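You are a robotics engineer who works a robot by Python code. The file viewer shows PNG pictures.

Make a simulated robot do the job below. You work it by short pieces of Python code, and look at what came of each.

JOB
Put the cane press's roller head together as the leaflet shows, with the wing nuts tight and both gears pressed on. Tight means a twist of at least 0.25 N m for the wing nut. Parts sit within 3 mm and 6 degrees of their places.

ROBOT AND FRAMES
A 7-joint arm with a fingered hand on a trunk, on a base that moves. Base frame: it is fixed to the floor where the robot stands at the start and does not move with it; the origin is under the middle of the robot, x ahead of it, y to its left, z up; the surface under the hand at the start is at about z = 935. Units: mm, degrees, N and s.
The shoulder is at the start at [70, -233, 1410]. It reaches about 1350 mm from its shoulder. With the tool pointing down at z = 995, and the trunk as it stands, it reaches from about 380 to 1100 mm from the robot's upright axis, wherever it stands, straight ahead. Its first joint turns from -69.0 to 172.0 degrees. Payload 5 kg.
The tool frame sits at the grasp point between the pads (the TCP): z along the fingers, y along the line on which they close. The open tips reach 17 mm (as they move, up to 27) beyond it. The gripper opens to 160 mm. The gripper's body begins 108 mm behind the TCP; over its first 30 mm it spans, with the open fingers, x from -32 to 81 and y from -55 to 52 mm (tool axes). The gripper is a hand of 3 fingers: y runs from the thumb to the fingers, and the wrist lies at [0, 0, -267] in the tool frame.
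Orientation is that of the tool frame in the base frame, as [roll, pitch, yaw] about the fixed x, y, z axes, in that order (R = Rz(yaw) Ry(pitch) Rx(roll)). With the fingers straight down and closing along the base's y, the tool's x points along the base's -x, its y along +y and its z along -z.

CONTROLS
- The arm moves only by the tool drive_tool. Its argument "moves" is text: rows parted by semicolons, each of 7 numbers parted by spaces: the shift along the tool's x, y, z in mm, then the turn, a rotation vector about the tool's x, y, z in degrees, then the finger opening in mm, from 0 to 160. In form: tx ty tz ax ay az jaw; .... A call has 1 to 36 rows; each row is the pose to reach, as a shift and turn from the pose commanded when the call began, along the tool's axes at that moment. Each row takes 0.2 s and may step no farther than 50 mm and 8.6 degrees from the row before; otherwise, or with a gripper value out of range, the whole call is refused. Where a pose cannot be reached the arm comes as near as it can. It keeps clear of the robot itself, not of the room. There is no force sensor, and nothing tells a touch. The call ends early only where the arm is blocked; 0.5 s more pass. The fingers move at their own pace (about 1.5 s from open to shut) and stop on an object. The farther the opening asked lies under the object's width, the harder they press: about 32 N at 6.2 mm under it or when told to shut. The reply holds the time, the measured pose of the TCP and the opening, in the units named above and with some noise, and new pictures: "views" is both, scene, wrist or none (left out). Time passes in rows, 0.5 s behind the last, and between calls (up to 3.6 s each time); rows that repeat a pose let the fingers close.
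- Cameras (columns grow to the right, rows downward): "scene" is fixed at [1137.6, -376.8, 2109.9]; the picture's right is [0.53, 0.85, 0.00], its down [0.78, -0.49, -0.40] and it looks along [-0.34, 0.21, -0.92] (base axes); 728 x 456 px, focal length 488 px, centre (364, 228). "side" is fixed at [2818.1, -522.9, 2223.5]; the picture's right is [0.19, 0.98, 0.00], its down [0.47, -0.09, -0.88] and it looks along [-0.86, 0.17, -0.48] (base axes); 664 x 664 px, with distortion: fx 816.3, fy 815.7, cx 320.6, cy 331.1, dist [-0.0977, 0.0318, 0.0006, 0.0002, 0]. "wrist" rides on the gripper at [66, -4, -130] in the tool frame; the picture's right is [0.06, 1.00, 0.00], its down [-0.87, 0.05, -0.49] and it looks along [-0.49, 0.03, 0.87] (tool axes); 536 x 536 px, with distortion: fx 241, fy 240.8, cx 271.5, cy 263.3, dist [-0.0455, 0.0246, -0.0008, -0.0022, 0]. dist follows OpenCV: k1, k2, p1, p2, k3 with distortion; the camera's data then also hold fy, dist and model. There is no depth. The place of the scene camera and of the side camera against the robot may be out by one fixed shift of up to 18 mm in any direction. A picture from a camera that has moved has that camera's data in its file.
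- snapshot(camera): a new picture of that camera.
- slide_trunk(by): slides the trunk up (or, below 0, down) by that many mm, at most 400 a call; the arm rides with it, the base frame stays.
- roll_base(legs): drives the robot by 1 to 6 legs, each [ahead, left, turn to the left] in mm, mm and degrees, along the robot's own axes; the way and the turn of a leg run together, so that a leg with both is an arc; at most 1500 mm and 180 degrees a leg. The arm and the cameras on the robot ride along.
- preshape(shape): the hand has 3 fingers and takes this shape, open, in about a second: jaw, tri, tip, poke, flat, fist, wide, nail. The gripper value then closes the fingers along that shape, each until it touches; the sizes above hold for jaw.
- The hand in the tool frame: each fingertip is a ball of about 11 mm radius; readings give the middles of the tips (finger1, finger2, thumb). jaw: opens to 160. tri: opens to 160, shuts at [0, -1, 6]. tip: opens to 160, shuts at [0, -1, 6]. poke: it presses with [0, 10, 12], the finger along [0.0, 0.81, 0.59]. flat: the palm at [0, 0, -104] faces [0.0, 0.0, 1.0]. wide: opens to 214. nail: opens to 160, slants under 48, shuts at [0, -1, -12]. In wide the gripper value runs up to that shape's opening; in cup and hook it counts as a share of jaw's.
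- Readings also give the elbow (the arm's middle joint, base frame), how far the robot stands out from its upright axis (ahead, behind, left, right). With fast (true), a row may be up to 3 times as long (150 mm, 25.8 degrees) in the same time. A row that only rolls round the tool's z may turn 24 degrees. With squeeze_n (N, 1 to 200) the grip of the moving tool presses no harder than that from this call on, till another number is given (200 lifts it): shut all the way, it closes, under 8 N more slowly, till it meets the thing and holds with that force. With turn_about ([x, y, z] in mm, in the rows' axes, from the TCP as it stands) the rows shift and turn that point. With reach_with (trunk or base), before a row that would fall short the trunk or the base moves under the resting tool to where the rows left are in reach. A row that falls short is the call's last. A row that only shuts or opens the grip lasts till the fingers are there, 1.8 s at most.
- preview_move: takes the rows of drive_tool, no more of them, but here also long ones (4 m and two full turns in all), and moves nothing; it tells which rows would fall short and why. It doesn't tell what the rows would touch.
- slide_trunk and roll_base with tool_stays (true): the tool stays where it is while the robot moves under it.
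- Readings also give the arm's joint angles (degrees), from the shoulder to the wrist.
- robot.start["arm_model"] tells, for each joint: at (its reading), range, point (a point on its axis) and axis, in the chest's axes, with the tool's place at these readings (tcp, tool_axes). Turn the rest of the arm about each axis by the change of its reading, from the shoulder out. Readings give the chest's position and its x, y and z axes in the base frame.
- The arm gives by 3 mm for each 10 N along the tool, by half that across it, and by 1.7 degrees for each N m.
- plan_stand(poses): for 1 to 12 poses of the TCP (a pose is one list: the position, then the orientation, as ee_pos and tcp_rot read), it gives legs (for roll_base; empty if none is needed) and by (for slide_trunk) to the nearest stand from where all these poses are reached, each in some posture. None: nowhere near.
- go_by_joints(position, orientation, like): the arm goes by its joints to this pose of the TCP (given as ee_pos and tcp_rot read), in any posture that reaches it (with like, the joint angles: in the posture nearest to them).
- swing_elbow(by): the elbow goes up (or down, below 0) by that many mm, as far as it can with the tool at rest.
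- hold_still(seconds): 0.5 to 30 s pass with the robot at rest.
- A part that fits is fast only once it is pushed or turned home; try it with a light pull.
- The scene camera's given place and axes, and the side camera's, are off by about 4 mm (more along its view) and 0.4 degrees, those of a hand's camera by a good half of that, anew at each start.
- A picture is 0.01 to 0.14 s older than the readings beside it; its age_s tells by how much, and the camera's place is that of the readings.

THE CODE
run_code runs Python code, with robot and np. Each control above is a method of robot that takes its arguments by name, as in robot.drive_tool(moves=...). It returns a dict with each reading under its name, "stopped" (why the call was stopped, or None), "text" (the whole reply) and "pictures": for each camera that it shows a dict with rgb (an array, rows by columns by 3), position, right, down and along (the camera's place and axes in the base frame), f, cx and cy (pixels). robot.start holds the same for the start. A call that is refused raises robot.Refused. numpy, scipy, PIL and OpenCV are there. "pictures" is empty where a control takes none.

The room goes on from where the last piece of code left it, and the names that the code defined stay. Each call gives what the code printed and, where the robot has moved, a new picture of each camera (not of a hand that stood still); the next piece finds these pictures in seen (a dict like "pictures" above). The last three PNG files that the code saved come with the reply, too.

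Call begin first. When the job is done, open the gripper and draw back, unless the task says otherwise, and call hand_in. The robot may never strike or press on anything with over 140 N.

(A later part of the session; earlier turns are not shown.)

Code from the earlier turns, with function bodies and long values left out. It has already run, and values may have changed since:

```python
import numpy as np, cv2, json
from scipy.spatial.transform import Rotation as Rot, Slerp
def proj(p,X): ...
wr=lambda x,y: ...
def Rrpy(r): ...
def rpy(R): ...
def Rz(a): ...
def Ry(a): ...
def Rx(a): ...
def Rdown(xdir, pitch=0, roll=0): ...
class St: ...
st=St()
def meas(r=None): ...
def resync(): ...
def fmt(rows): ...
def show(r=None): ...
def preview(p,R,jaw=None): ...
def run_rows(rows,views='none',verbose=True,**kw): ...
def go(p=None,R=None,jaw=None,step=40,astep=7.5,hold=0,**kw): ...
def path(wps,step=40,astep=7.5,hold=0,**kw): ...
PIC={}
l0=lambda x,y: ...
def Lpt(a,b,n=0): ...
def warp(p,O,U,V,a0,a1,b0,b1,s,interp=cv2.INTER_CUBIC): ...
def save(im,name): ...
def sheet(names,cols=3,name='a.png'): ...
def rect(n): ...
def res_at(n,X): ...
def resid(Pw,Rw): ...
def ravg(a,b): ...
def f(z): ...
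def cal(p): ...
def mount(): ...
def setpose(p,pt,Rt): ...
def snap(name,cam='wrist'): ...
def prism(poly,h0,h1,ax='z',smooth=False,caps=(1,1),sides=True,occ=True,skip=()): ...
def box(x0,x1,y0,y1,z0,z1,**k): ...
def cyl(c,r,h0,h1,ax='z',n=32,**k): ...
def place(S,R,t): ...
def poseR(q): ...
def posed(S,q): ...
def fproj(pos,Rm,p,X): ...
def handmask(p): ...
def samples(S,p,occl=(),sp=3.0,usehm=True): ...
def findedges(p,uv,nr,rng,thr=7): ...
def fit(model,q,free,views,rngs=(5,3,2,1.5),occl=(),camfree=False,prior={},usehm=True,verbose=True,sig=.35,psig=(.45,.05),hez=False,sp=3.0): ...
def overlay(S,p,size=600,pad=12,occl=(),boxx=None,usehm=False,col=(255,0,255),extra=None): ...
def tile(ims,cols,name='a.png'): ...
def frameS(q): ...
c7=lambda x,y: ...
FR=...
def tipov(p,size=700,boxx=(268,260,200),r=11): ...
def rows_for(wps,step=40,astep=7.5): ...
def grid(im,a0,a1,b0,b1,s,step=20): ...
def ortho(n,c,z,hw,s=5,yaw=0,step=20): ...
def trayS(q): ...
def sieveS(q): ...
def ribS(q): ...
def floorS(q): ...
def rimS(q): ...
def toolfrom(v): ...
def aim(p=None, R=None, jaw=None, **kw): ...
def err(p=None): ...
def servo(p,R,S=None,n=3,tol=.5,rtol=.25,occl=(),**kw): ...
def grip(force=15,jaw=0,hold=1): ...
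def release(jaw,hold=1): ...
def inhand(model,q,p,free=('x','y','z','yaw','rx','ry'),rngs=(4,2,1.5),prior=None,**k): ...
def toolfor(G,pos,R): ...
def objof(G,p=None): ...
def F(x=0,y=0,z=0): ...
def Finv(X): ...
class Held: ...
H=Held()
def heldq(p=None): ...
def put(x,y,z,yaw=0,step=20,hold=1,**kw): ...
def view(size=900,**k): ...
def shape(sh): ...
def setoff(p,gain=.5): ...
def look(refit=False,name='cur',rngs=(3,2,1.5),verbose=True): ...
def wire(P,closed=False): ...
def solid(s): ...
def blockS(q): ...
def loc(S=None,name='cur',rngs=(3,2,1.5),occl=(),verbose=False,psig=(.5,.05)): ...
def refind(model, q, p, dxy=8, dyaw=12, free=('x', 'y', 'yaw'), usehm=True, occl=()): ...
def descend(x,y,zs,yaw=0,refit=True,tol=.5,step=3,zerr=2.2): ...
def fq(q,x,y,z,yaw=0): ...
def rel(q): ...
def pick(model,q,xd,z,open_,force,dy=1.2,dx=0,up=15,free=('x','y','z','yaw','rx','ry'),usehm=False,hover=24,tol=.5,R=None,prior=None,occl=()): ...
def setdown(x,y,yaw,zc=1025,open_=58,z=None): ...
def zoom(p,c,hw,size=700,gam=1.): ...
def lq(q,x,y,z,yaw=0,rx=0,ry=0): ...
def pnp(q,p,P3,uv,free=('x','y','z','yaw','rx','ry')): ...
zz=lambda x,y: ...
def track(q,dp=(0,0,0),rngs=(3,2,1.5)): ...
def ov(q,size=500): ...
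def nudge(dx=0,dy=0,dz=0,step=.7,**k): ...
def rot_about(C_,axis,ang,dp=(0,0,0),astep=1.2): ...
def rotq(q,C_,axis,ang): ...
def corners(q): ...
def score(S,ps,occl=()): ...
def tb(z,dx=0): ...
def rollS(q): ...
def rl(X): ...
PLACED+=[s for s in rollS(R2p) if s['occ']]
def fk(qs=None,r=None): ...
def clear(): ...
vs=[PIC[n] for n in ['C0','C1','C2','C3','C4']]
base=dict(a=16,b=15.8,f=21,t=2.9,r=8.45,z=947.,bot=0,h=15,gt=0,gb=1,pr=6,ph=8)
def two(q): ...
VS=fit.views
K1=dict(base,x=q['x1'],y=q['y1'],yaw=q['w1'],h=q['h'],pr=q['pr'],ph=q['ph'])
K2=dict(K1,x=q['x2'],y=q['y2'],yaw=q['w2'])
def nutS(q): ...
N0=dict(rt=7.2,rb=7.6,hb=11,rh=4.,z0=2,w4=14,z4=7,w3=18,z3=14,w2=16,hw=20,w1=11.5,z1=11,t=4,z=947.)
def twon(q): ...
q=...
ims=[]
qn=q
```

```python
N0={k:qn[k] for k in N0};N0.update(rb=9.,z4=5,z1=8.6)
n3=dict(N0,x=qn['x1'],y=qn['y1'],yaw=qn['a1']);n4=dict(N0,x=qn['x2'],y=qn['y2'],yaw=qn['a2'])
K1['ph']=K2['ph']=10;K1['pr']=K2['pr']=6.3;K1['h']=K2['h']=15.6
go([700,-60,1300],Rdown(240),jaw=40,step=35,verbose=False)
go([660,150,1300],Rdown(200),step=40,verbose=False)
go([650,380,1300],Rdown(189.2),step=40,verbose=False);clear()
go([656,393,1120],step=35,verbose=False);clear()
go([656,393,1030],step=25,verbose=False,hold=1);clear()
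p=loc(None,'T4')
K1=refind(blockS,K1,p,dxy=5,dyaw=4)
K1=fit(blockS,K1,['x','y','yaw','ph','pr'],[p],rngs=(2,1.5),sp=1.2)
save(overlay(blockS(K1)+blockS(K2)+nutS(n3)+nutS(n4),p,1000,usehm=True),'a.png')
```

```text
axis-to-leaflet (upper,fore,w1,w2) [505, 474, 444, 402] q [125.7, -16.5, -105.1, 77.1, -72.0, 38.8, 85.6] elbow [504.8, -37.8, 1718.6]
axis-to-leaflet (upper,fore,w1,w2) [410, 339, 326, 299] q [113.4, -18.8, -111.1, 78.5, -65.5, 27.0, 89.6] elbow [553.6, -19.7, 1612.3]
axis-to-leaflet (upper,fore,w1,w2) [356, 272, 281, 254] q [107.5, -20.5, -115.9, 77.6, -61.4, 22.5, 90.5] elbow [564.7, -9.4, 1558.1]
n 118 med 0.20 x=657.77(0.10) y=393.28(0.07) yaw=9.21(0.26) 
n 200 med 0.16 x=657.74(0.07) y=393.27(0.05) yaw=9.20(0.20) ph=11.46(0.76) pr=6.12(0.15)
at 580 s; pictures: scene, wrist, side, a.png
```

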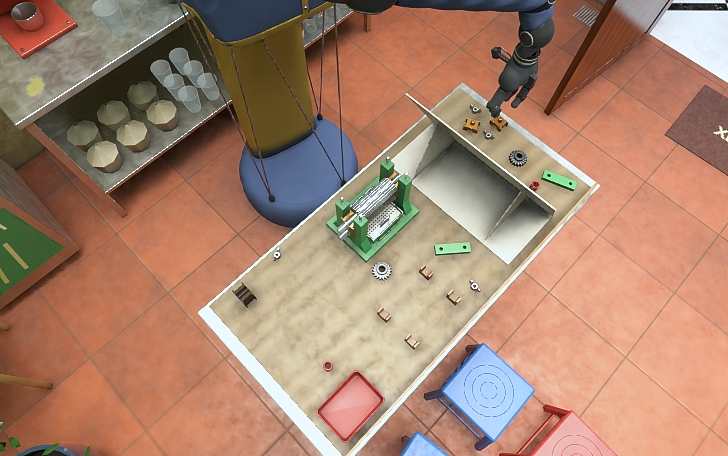

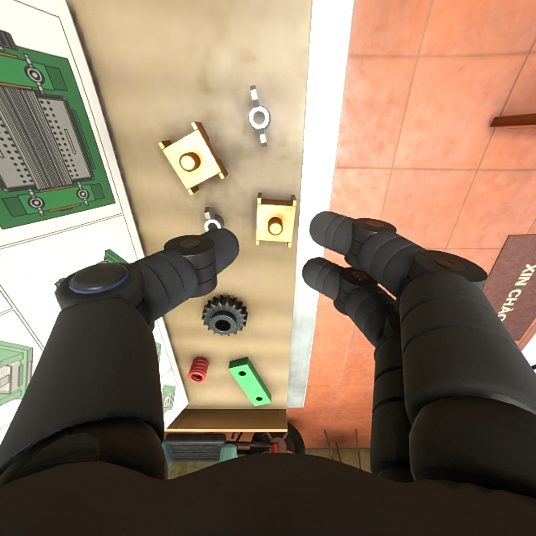

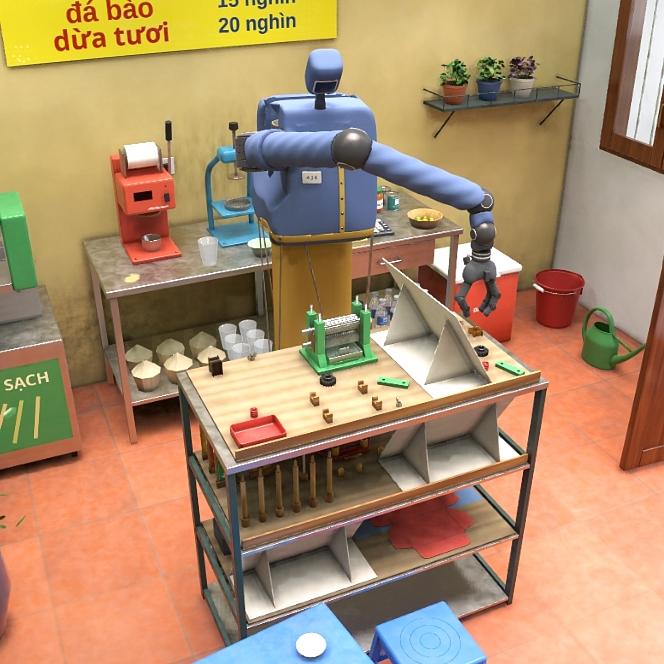

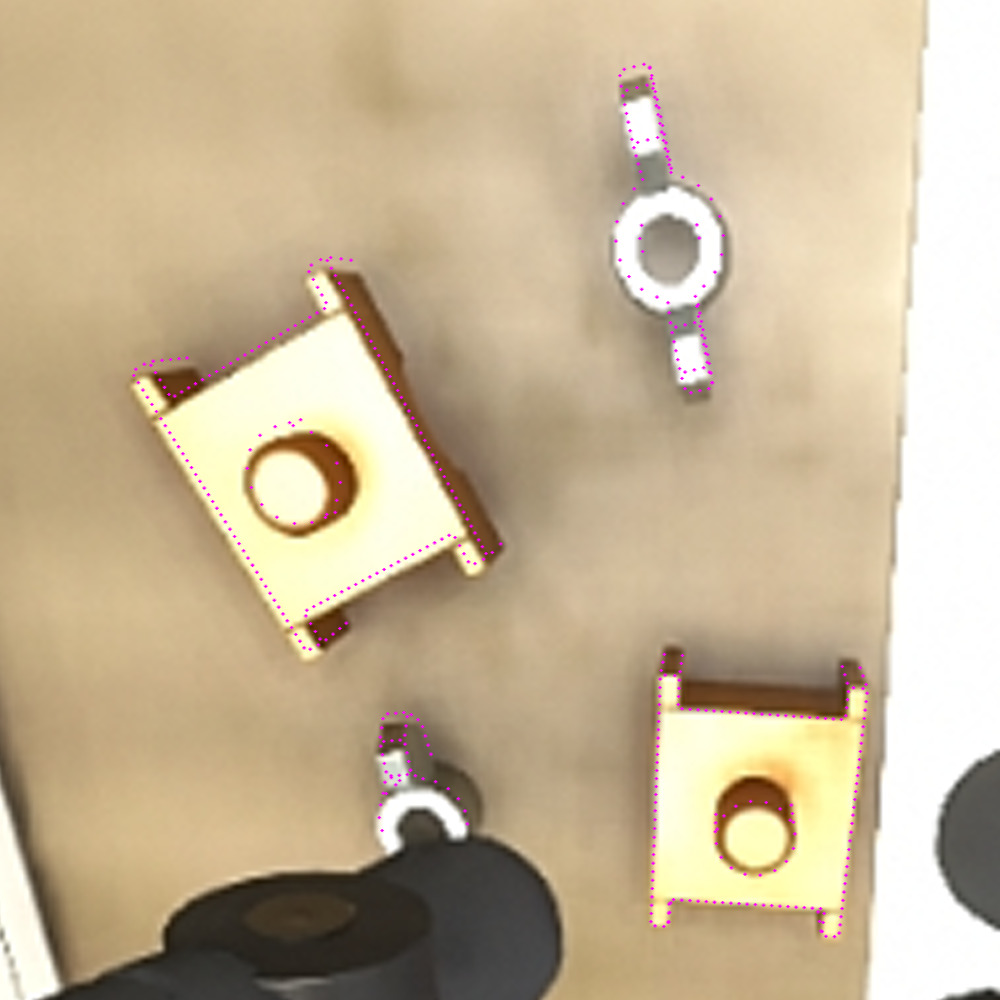

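```python
K1.update(x=655.99,y=393.04,yaw=9.2,ph=11.5,pr=6.1);K2.update(ph=11.5,pr=6.1)
r=preview([657,394,963],Rdown(189.2))
r=preview([621,321,963],Rdown(218.3))
print(st.last['trunk travel left (down, up)'],st.last['chest position'])
```

```text
every row is in reach
fingertips at the last pose, as now bent (base frame): [[634.0, 420.0, 956.0], [664.0, 424.0, 956.0], [659.0, 361.0, 957.0]]
every row is in reach
fingertips at the last pose, as now bent (base frame): [[587.0, 334.0, 955.0], [611.0, 352.0, 956.0], [638.0, 294.0, 956.0]]
[-808.0, 132.0] [6.9, 0.8, 1418.0]
at 580 s; pictures: scene, wrist, side
```

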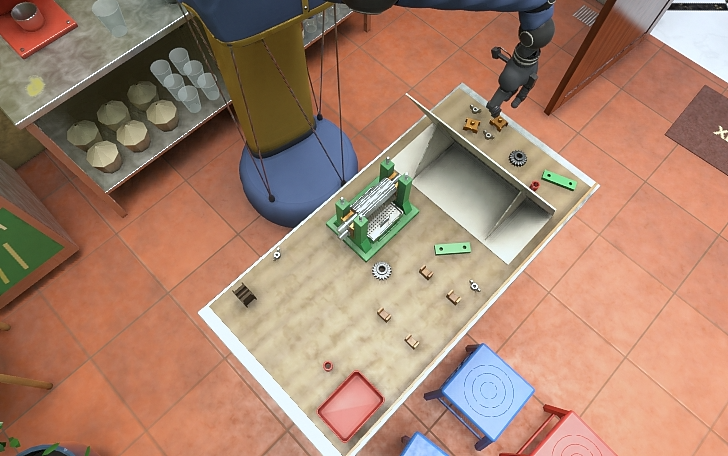

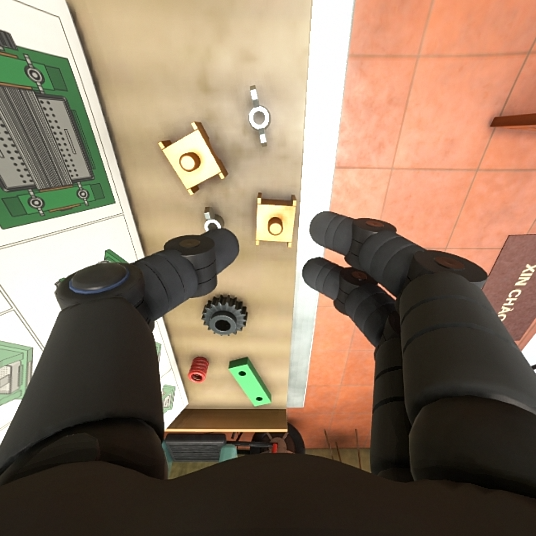

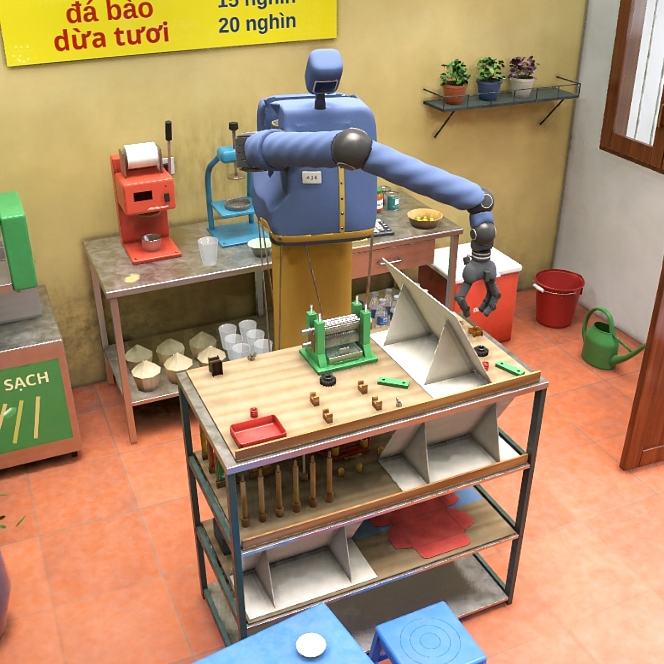

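```python
MAP=blockS(K1)+blockS(K2)
loc(MAP,rngs=(5,3,1.5),psig=(1.5,.08))
Rg=Rdown(189.2);pg=np.array([K1['x'],K1['y'],963.0])+Rg[:,1]*2.0
servo(pg+[0,0,35],Rg,MAP,n=1,jaw=39.5,step=12)
for dz in (22,10):
    aim(pg+[0,0,dz],Rg,verbose=False,hold=1,step=6);loc(MAP,psig=(1.2,.06));print(err(),st.last['opening'],st.last['fingertips'])
clear()
save(overlay(MAP+nutS(n3),'cur',1000,usehm=True,pad=30),'a.png')
```

```text
err [ 0.5   0.58 -1.25 -0.15 -0.13 -0.15]
[-0.12  1.16 -0.27 -0.24 -0.04 -0.13] 40.6 [[15.0, 30.9, 6.0], [-15.1, 30.7, 6.2], [-0.2, -31.6, 4.8]]
[ 0.36  0.04  0.47 -0.21 -0.15 -0.12] 40.6 [[15.0, 30.9, 6.0], [-15.1, 30.7, 6.2], [-0.2, -31.6, 4.8]]
axis-to-leaflet (upper,fore,w1,w2) [300, 227, 260, 233] q [101.3, -21.6, -116.2, 73.6, -63.5, 18.0, 87.9] elbow [573.2, 4.3, 1504.8]
at 584 s; pictures: scene, wrist, side, a.png
```

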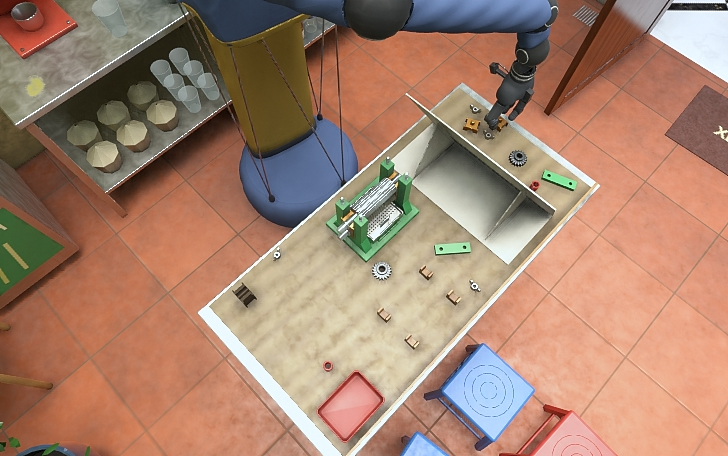

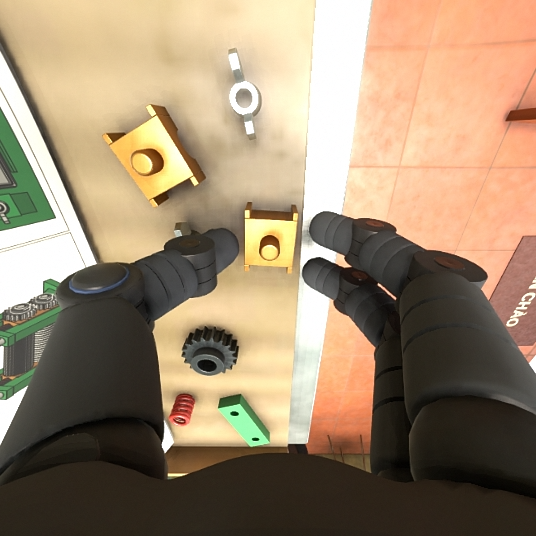

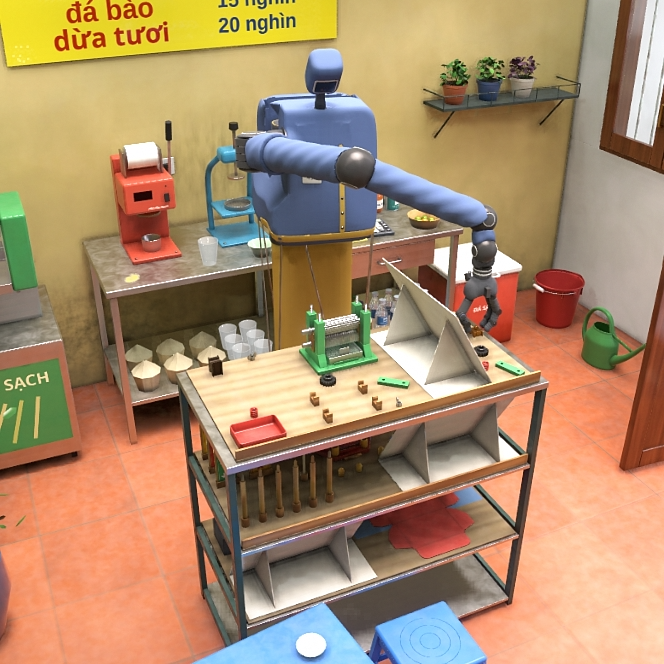

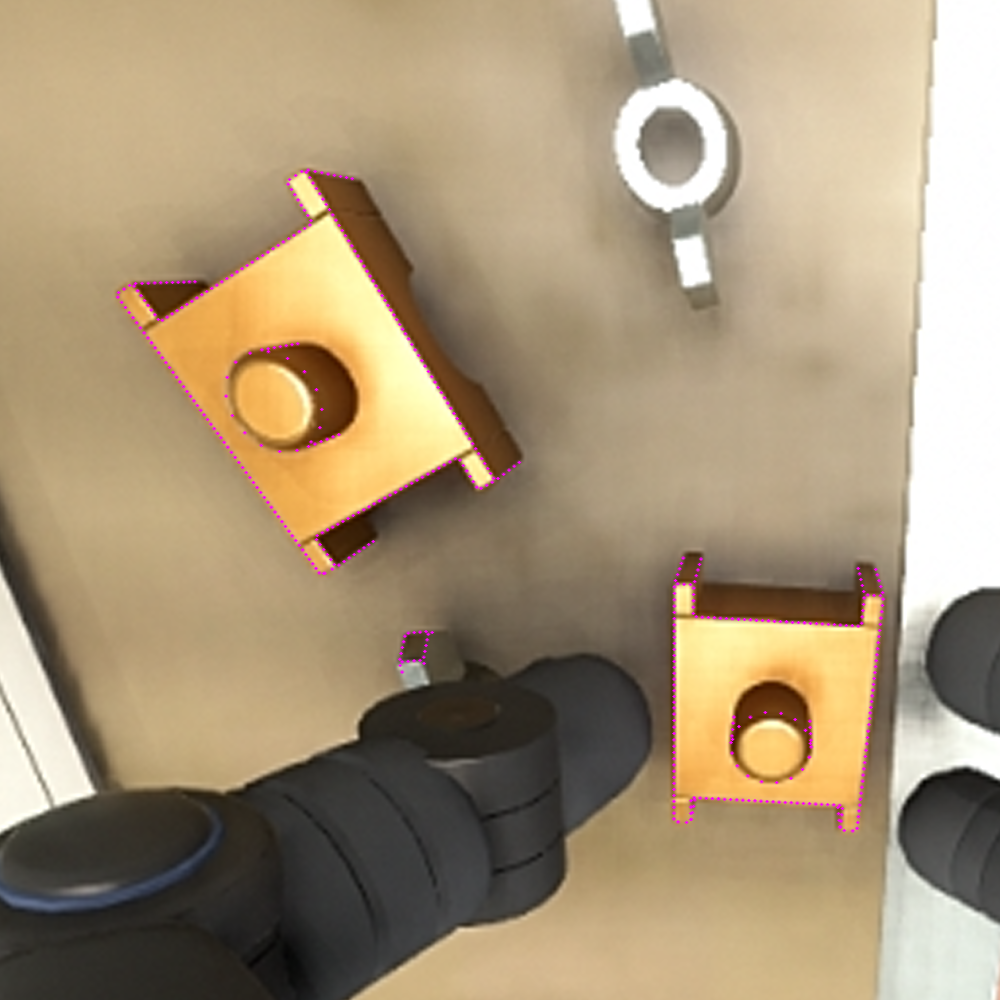

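```python
def gripup(model,q,force,up=18,usehm=True,free=('x','y','z','yaw','rx','ry'),prior=None,extra=[]):
    a=overlay(model(q)+extra,'cur',700,usehm=True,pad=25);z0=PIC['cur']['tool'][0][2]
    grip(force)
    go(st.p+[0,0,6],step=1.5,verbose=False);go(st.p+[0,0,up-6],step=4,verbose=False,hold=1);p=loc(None)
    q=dict(q,bot=1)
    q2,G=inhand(model,dict(q,z=q['z']+p['tool'][0][2]-z0),p,free,usehm=usehm,sp=1.5,prior=prior);print('G',G[0],'open',st.last['opening'],st.last['fingertips'])
    H.model=model;H.dims=q;H.G=G;H.usehm=usehm;H.free=free
    tile([a,overlay(model(q2)+extra,'cur',700,usehm=usehm,pad=25)],2)
pg=np.array([K1['x'],K1['y'],962.8])+Rg[:,1]*1.5
for dz in (4,0):
    aim(pg+[0,0,dz],Rg,verbose=False,hold=1,step=3);loc(MAP,psig=(1.2,.06));print(err())
if abs(err()[2])>.6 or np.abs(err()[:2]).max()>1:
    aim(pg,Rg,verbose=False,hold=1,step=3);loc(MAP,psig=(1.2,.06));print(err())
gripup(blockS,K1,12,extra=nutS(n3))
```

```text
[-0.13 -0.45  0.58 -0.2  -0.05 -0.07]
[-0.5  -0.02 -0.37  0.34  0.14 -0.04]
grip: open 29.4 tips [ 15.2  22.8   5.5 -15.3  23.1   6.2   0.2 -27.    3.9] pos err [-3.47 -1.96 -1.88]
n 208 med 0.36 x=656.88(0.20) y=394.11(0.15) z=966.29(0.46) yaw=8.54(0.21) rx=-1.98(0.45) ry=3.11(0.40) 
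G [ 0.96 -2.1  14.87] open 28.3 [[15.2, 22.8, 5.5], [-15.3, 23.1, 6.2], [-0.1, -26.8, 5.1]]
at 589 s; pictures: scene, wrist, side, a.png
```

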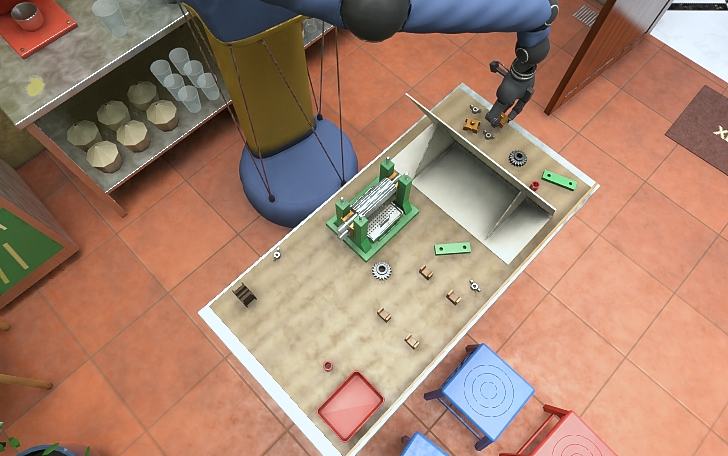

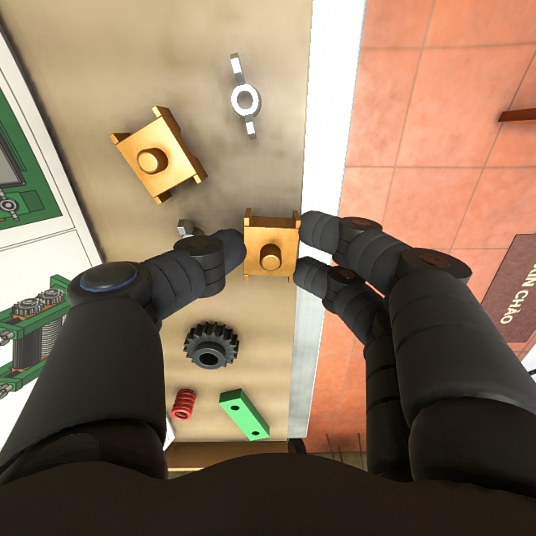

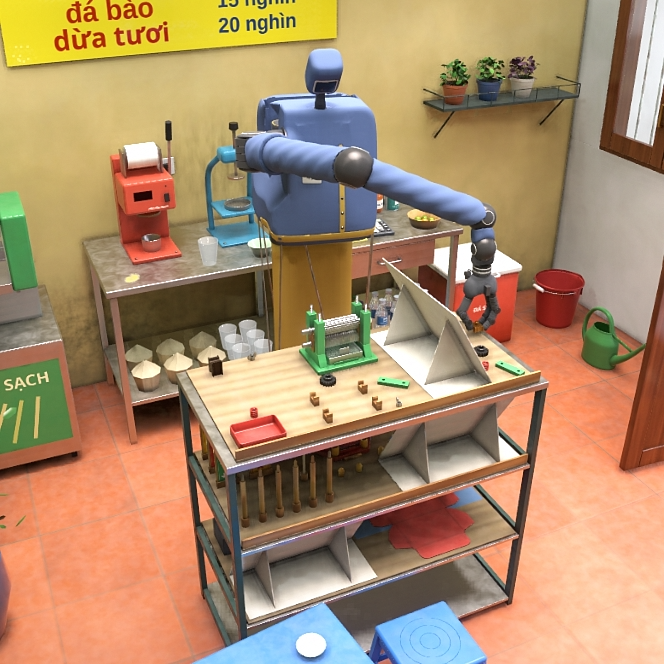

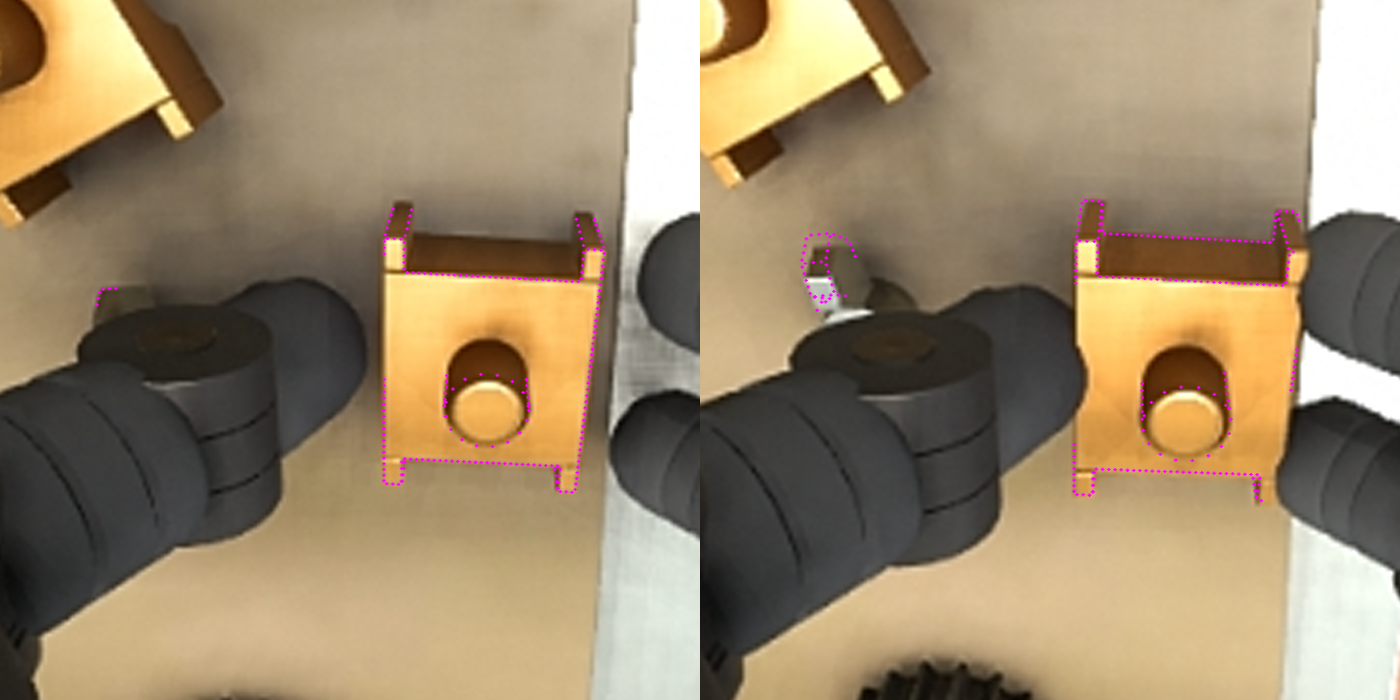

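```python
def topS(q):
    S=blockS(dict(q,pr=0));c=cyl((0,0),q['pr'],q['h'],q['h']+q['ph']-1,n=20,caps=(1,0));t=cyl((0,0),q['pr']-1,q['h']+q['ph']-1,q['h']+q['ph'],n=20,caps=(0,1),sides=False)
    return S+posed([c,t],q)
H.model=topS
def refit(name='cur',**k):
    p=loc(None,name);q2,G=inhand(H.model,heldq(p),p,H.free,usehm=H.usehm,sp=1.,rngs=(3,2,1.5),prior=H.prior,**k);H.G=G
    print('G',G[0],'rot',np.degrees(Rot.from_matrix(G[1]@np.diag([-1,1,-1.])).as_rotvec()),'open',st.last['opening'],st.last['fingertips']);return q2
refit()
go(st.p+[0,0,12],step=4,verbose=False,hold=6);q2=refit()
save(overlay(topS(q2),'cur',900,usehm=True,pad=15),'a.png')
```

```text
n 322 med 0.34 x=656.91(0.15) y=394.17(0.11) z=966.15(0.35) yaw=8.55(0.17) rx=-1.82(0.32) ry=3.17(0.30) 
G [ 0.93 -2.05 15.01] rot [2.28 3.14 0.55] open 28.3 [[15.2, 22.8, 5.5], [-15.3, 23.1, 6.2], [-0.1, -26.8, 5.1]]
n 323 med 0.34 x=655.68(0.15) y=392.42(0.11) z=978.39(0.34) yaw=8.36(0.17) rx=-1.70(0.34) ry=3.11(0.27) 
G [ 1.11 -2.01 14.48] rot [2.13 3.04 0.74] open 28.3 [[15.2, 22.8, 5.5], [-15.3, 23.1, 6.2], [-0.1, -26.8, 5.1]]
at 591 s; pictures: scene, wrist, side, a.png
```

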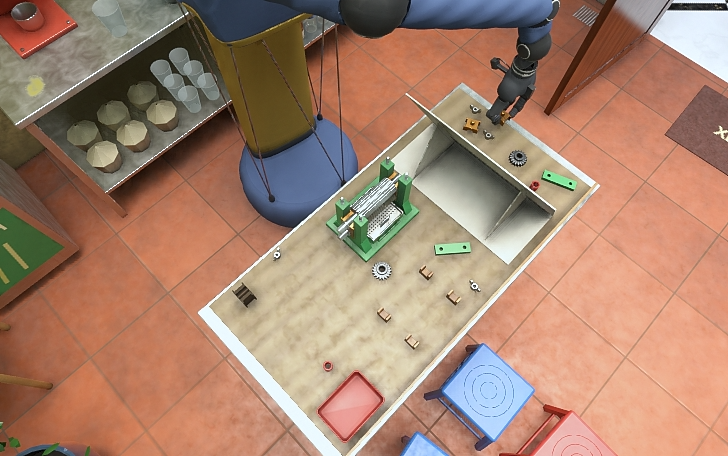

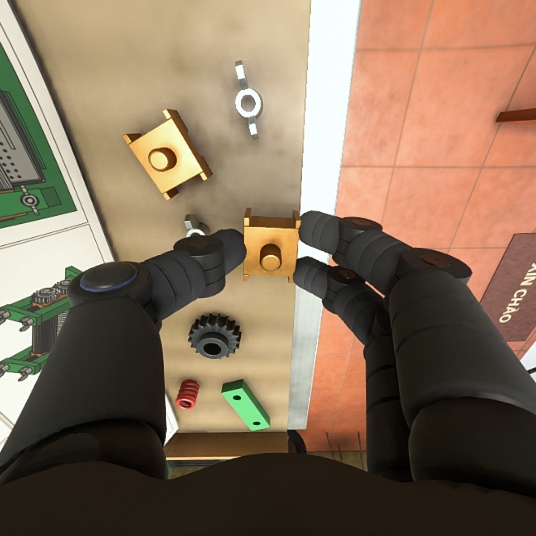

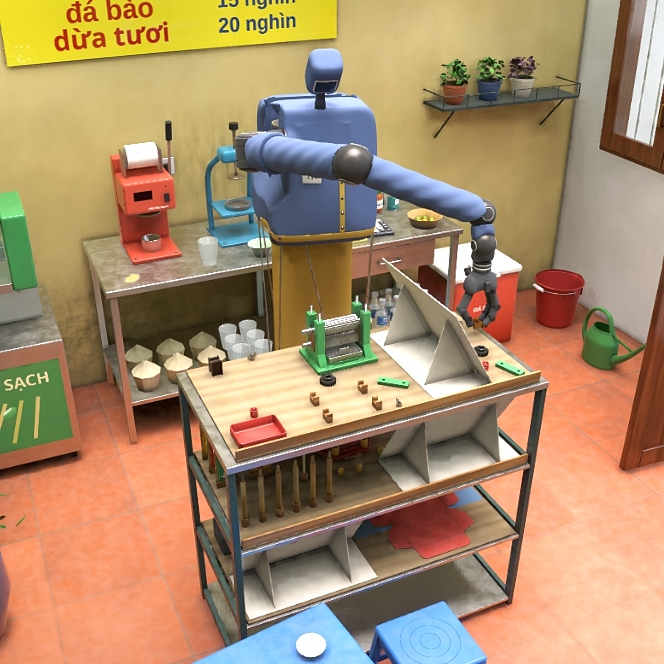

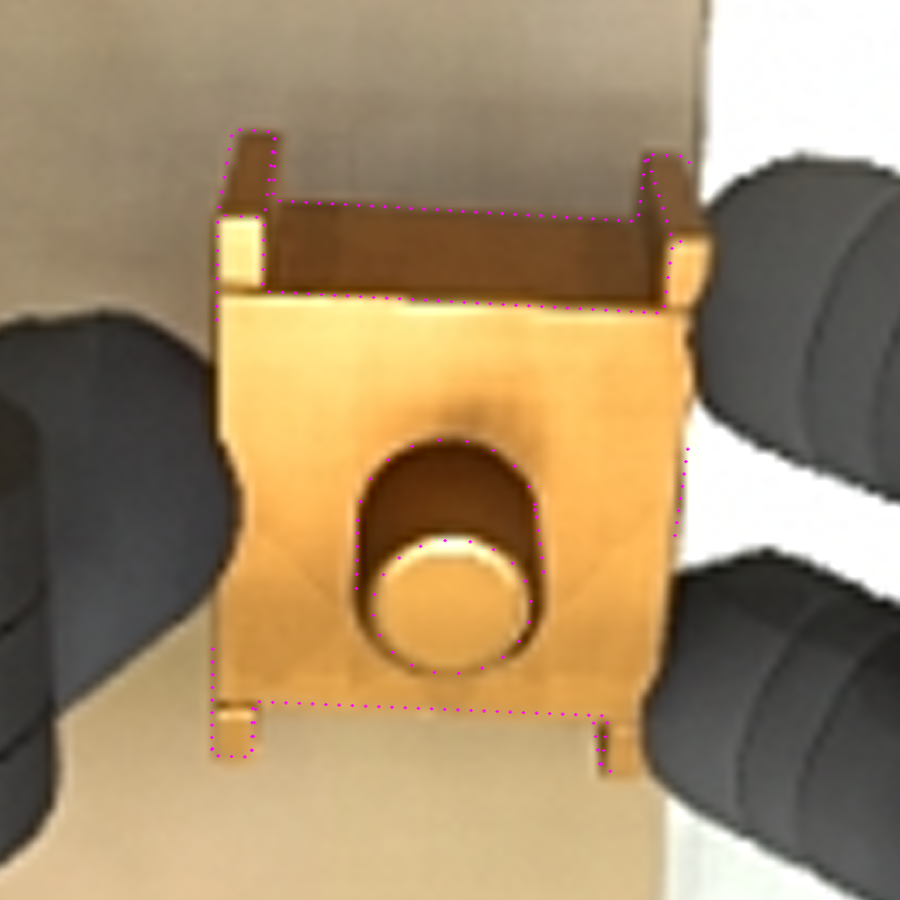

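```python
go([655,385,1300],step=25,verbose=False)
X=F(0,75.15,0)
go([X[0],X[1],1300],Rdown(192.6),step=30,verbose=False)
put(0,75.15,195,step=25)
look(True)
put(0,75.15,170,step=10);look(True)
put(0,75.15,152,step=5);look(True)
put(0,75.15,147,step=3);look(True)
save(view(900,boxx=(270,240,90)),'a.png')
```

```text
part [  2.39  74.94 194.84] yaw 0.06 tilt [-0.76 -0.18] | G [ 0.91 -2.14 13.98] off [-2.39 -1.55 -2.27] open 29.0
 part [  0.06  75.61 170.87] yaw 0.03 tilt [-0.74 -0.32] | G [ 0.86 -1.96 13.87] off [-2.47 -1.25 -1.53] open 29.0
 part [ -0.01  74.79 151.79] yaw 0.16 tilt [-0.27 -0.49] | G [ 0.99 -1.84 13.46] off [-2.37 -1.75 -2.14] open 29.0
 part [ -0.7   75.36 147.82] yaw 0.22 tilt [-0.2  -0.49] | G [ 0.87 -1.73 13.49] off [-3.18 -1.69 -1.3 ] open 29.0
at 603 s; pictures: scene, wrist, side, a.png
```

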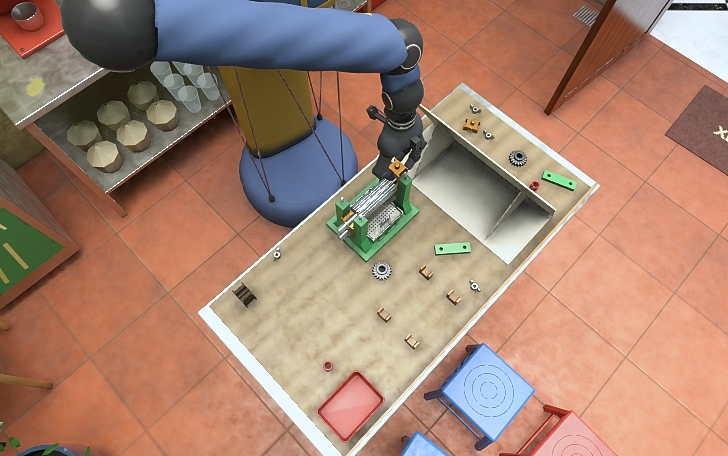

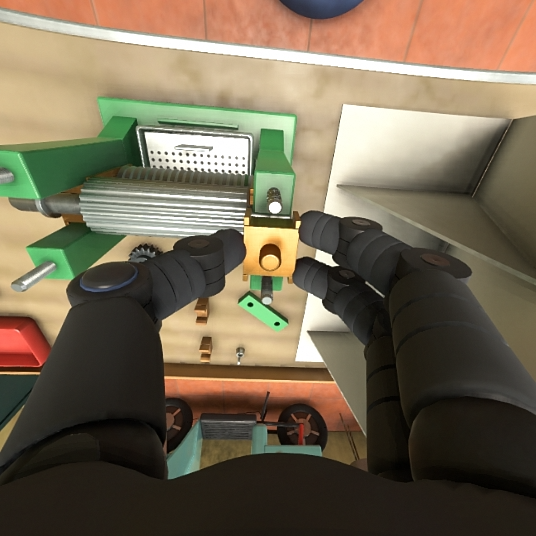

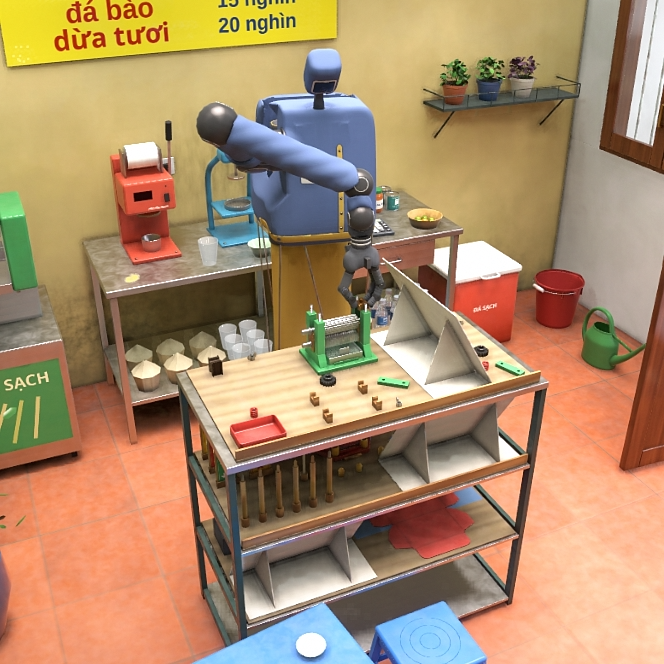

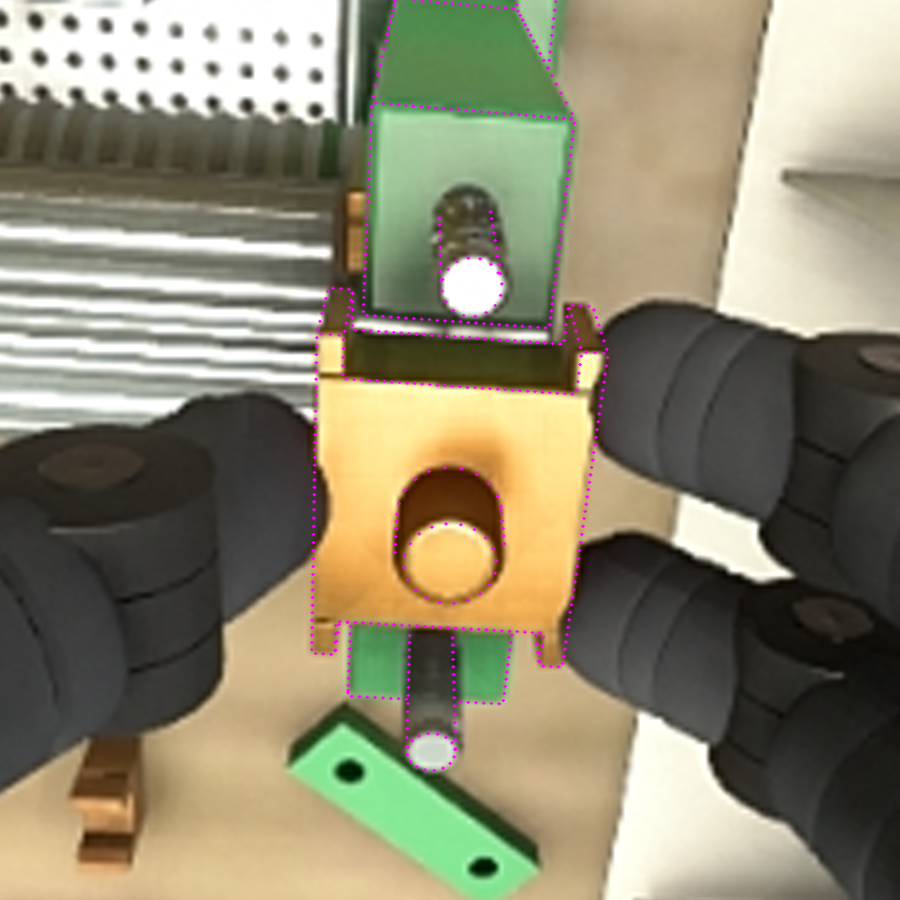

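```python
ok=descend(0,75.15,[145,142,139,135,131,127.5],tol=.55,refit=False,step=1.5)
print(ok)
a=view(800,boxx=(270,240,90))
p=look(True)
tile([a,view(800,boxx=(270,240,90))],2)
```

```text
part [  0.81  75.44 145.  ] yaw -0.29 tilt [ 0.26 -0.27] | G  off [-2.31 -1.46 -1.3 ] open 29.0
 part [  0.43  75.13 144.52] yaw 0.18 tilt [-0.05  0.08] | G  off [-1.89 -1.46 -1.78] open 29.0
 part [ -1.08  75.05 141.36] yaw 0.21 tilt [-0.05  0.08] | G  off [-2.98 -1.54 -2.43] open 29.0
 part [ -0.18  74.9  142.56] yaw -0.35 tilt [ 0.06 -0.  ] | G  off [-3.14 -1.79 -1.87] open 29.0
 part [ -0.49  75.4  138.11] yaw -0.32 tilt [0.03 0.01] | G  off [-3.62 -1.55 -2.76] open 29.1
 part [  0.    75.6  135.28] yaw 0.12 tilt [ 0.13 -0.01] | G  off [-3.59 -1.1  -2.48] open 29.1
 part [ -0.01  75.41 131.41] yaw 0.14 tilt [ 0.18 -0.06] | G  off [-3.55 -0.85 -2.07] open 29.1
 part [ -0.2   75.11 126.89] yaw 0.13 tilt [0.02 0.21] | G  off [-3.75 -0.84 -2.69] open 29.1
True
 part [ -0.21  75.14 126.66] yaw 0.10 tilt [-0.06  0.08] | G [ 0.88 -1.69 13.72] off [-3.76 -0.84 -2.69] open 29.1
at 609 s; pictures: scene, wrist, side, a.png
```

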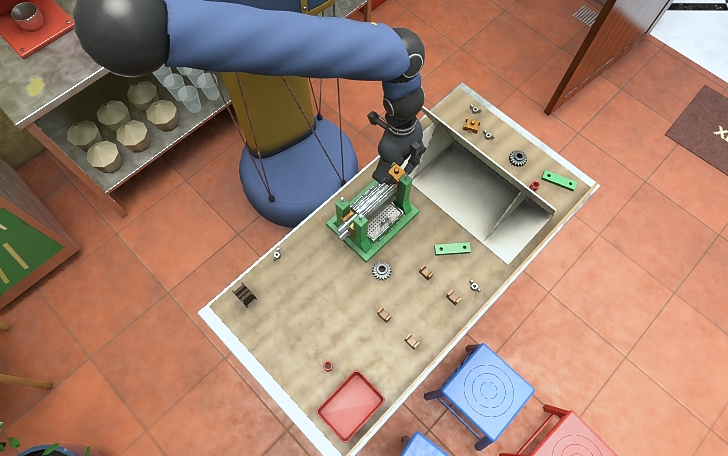

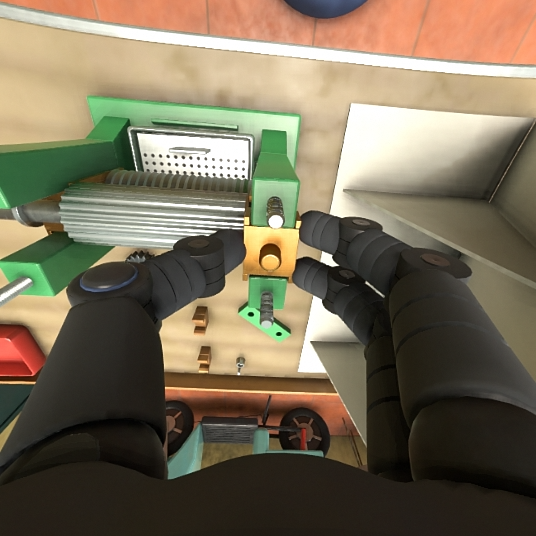

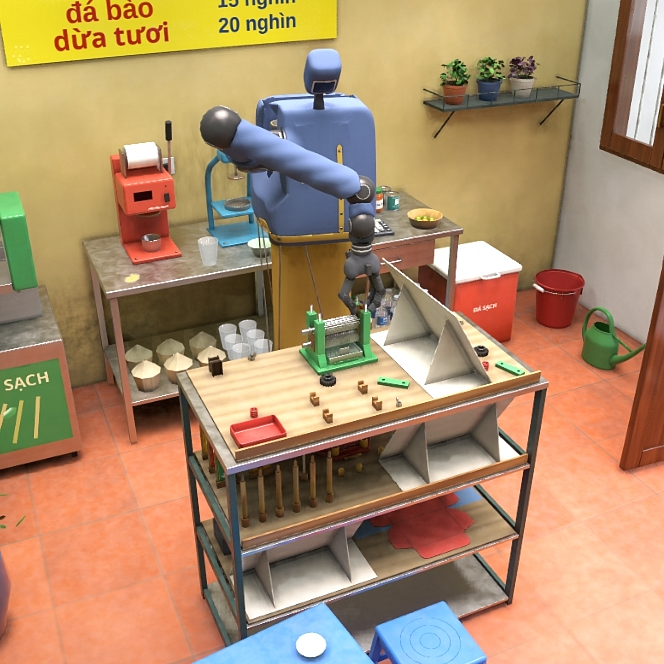

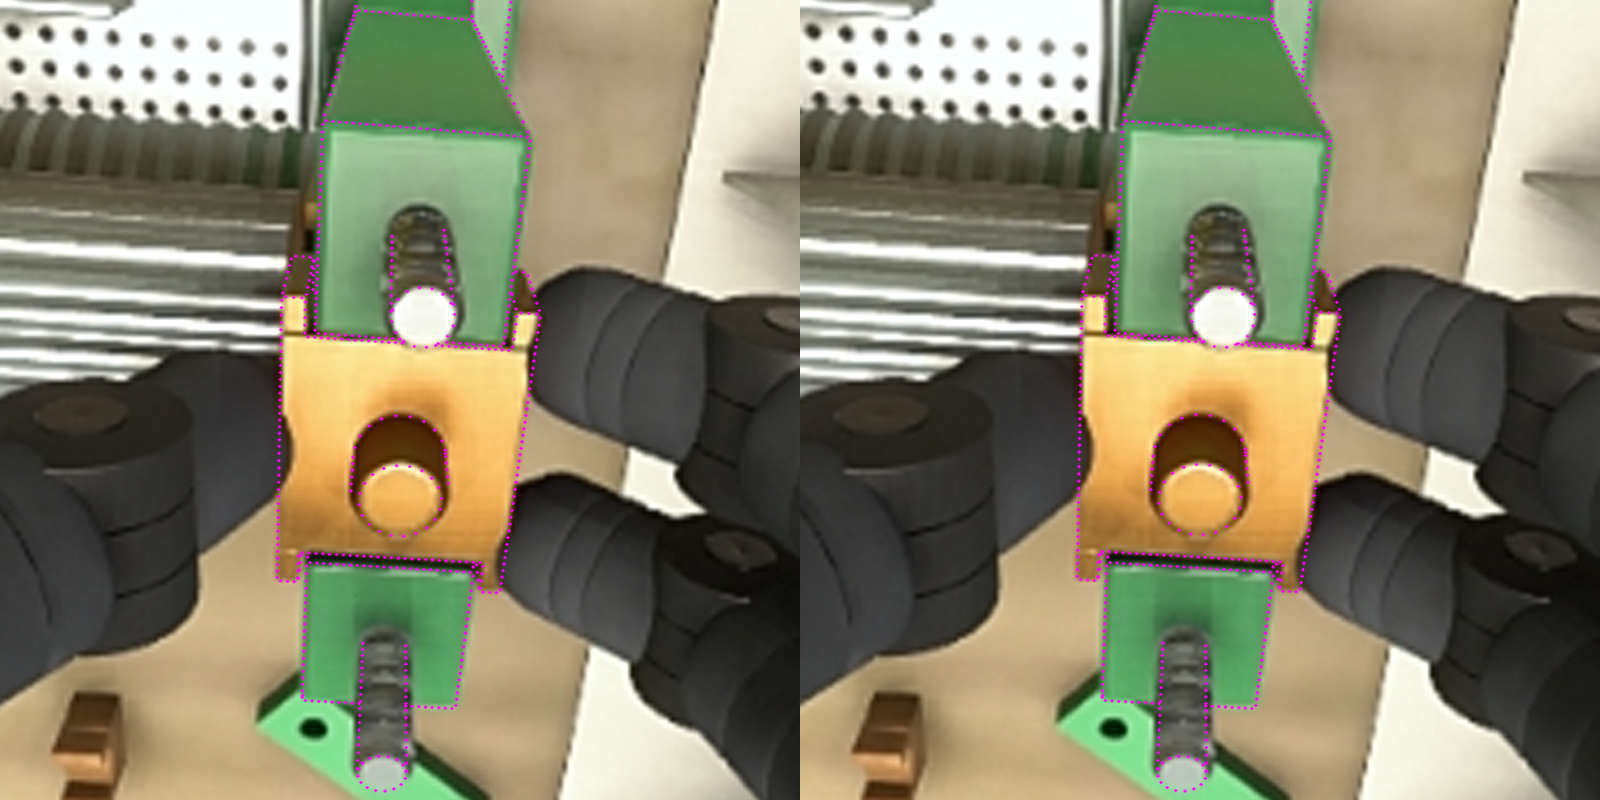

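```python
nudge(dz=-1.7);look()
release(42)
qb=dict(H.dims);H.model=None
go(st.p+[0,0,15],step=5,verbose=False,hold=1);p=look(name='V4')
q=lq(qb,0,75.15,102)
q=fit(topS,q,['x','y','z','rx','ry'],[p],rngs=(4,2,1.5),occl=frameS(FR)+PLACED,sp=1.2,prior=dict(x=1,y=1,z=5,rx=2,ry=2));print(rel(q))
a=overlay(topS(q),p,700,occl=frameS(FR)+PLACED,pad=25)
go(st.p+[0,0,45],step=12,verbose=False,hold=1)
go(F(0,10,200),step=20,verbose=False,hold=1);p2=look(name='V5')
q=fit(topS,q,['x','y','z','rx','ry'],[p,p2],rngs=(3,2,1.5),occl=frameS(FR)+PLACED,sp=1.2,prior=dict(x=1,y=1,z=5,rx=2,ry=2));print(rel(q))
tile([a,overlay(topS(q),p2,700,occl=frameS(FR)+PLACED,pad=25)],2)
```

```text
part [ -0.18  75.12 125.72] yaw 0.09 tilt [-0.1   0.08] | G  off [-3.73 -0.87 -1.92] open 29.1
release: open 43.3
 tool in frame [  1.36  76.41 153.73] vis-read [-1.44 -0.33 -0.11] off [-2.71 -1.15 -2.67]
n 199 med 0.27 x=698.25(0.30) y=0.24(0.18) z=1062.22(0.51) rx=-0.02(0.56) ry=-0.27(0.55) 
(array([  0.92,  75.12, 101.26]), 0.0, -0.02, -0.27)
 tool in frame [ -1.62   8.06 196.94] vis-read [-1.88 -0.2  -0.32] off [-1.62 -1.94 -3.06]
n 251 med 0.30 x=697.89(0.18) y=0.10(0.16) z=1062.84(0.29) rx=-0.32(0.51) ry=0.38(0.46) 
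(array([  0.53,  75.07, 101.88]), 0.0, -0.32, 0.38)
at 615 s; pictures: scene, wrist, side, a.png
```

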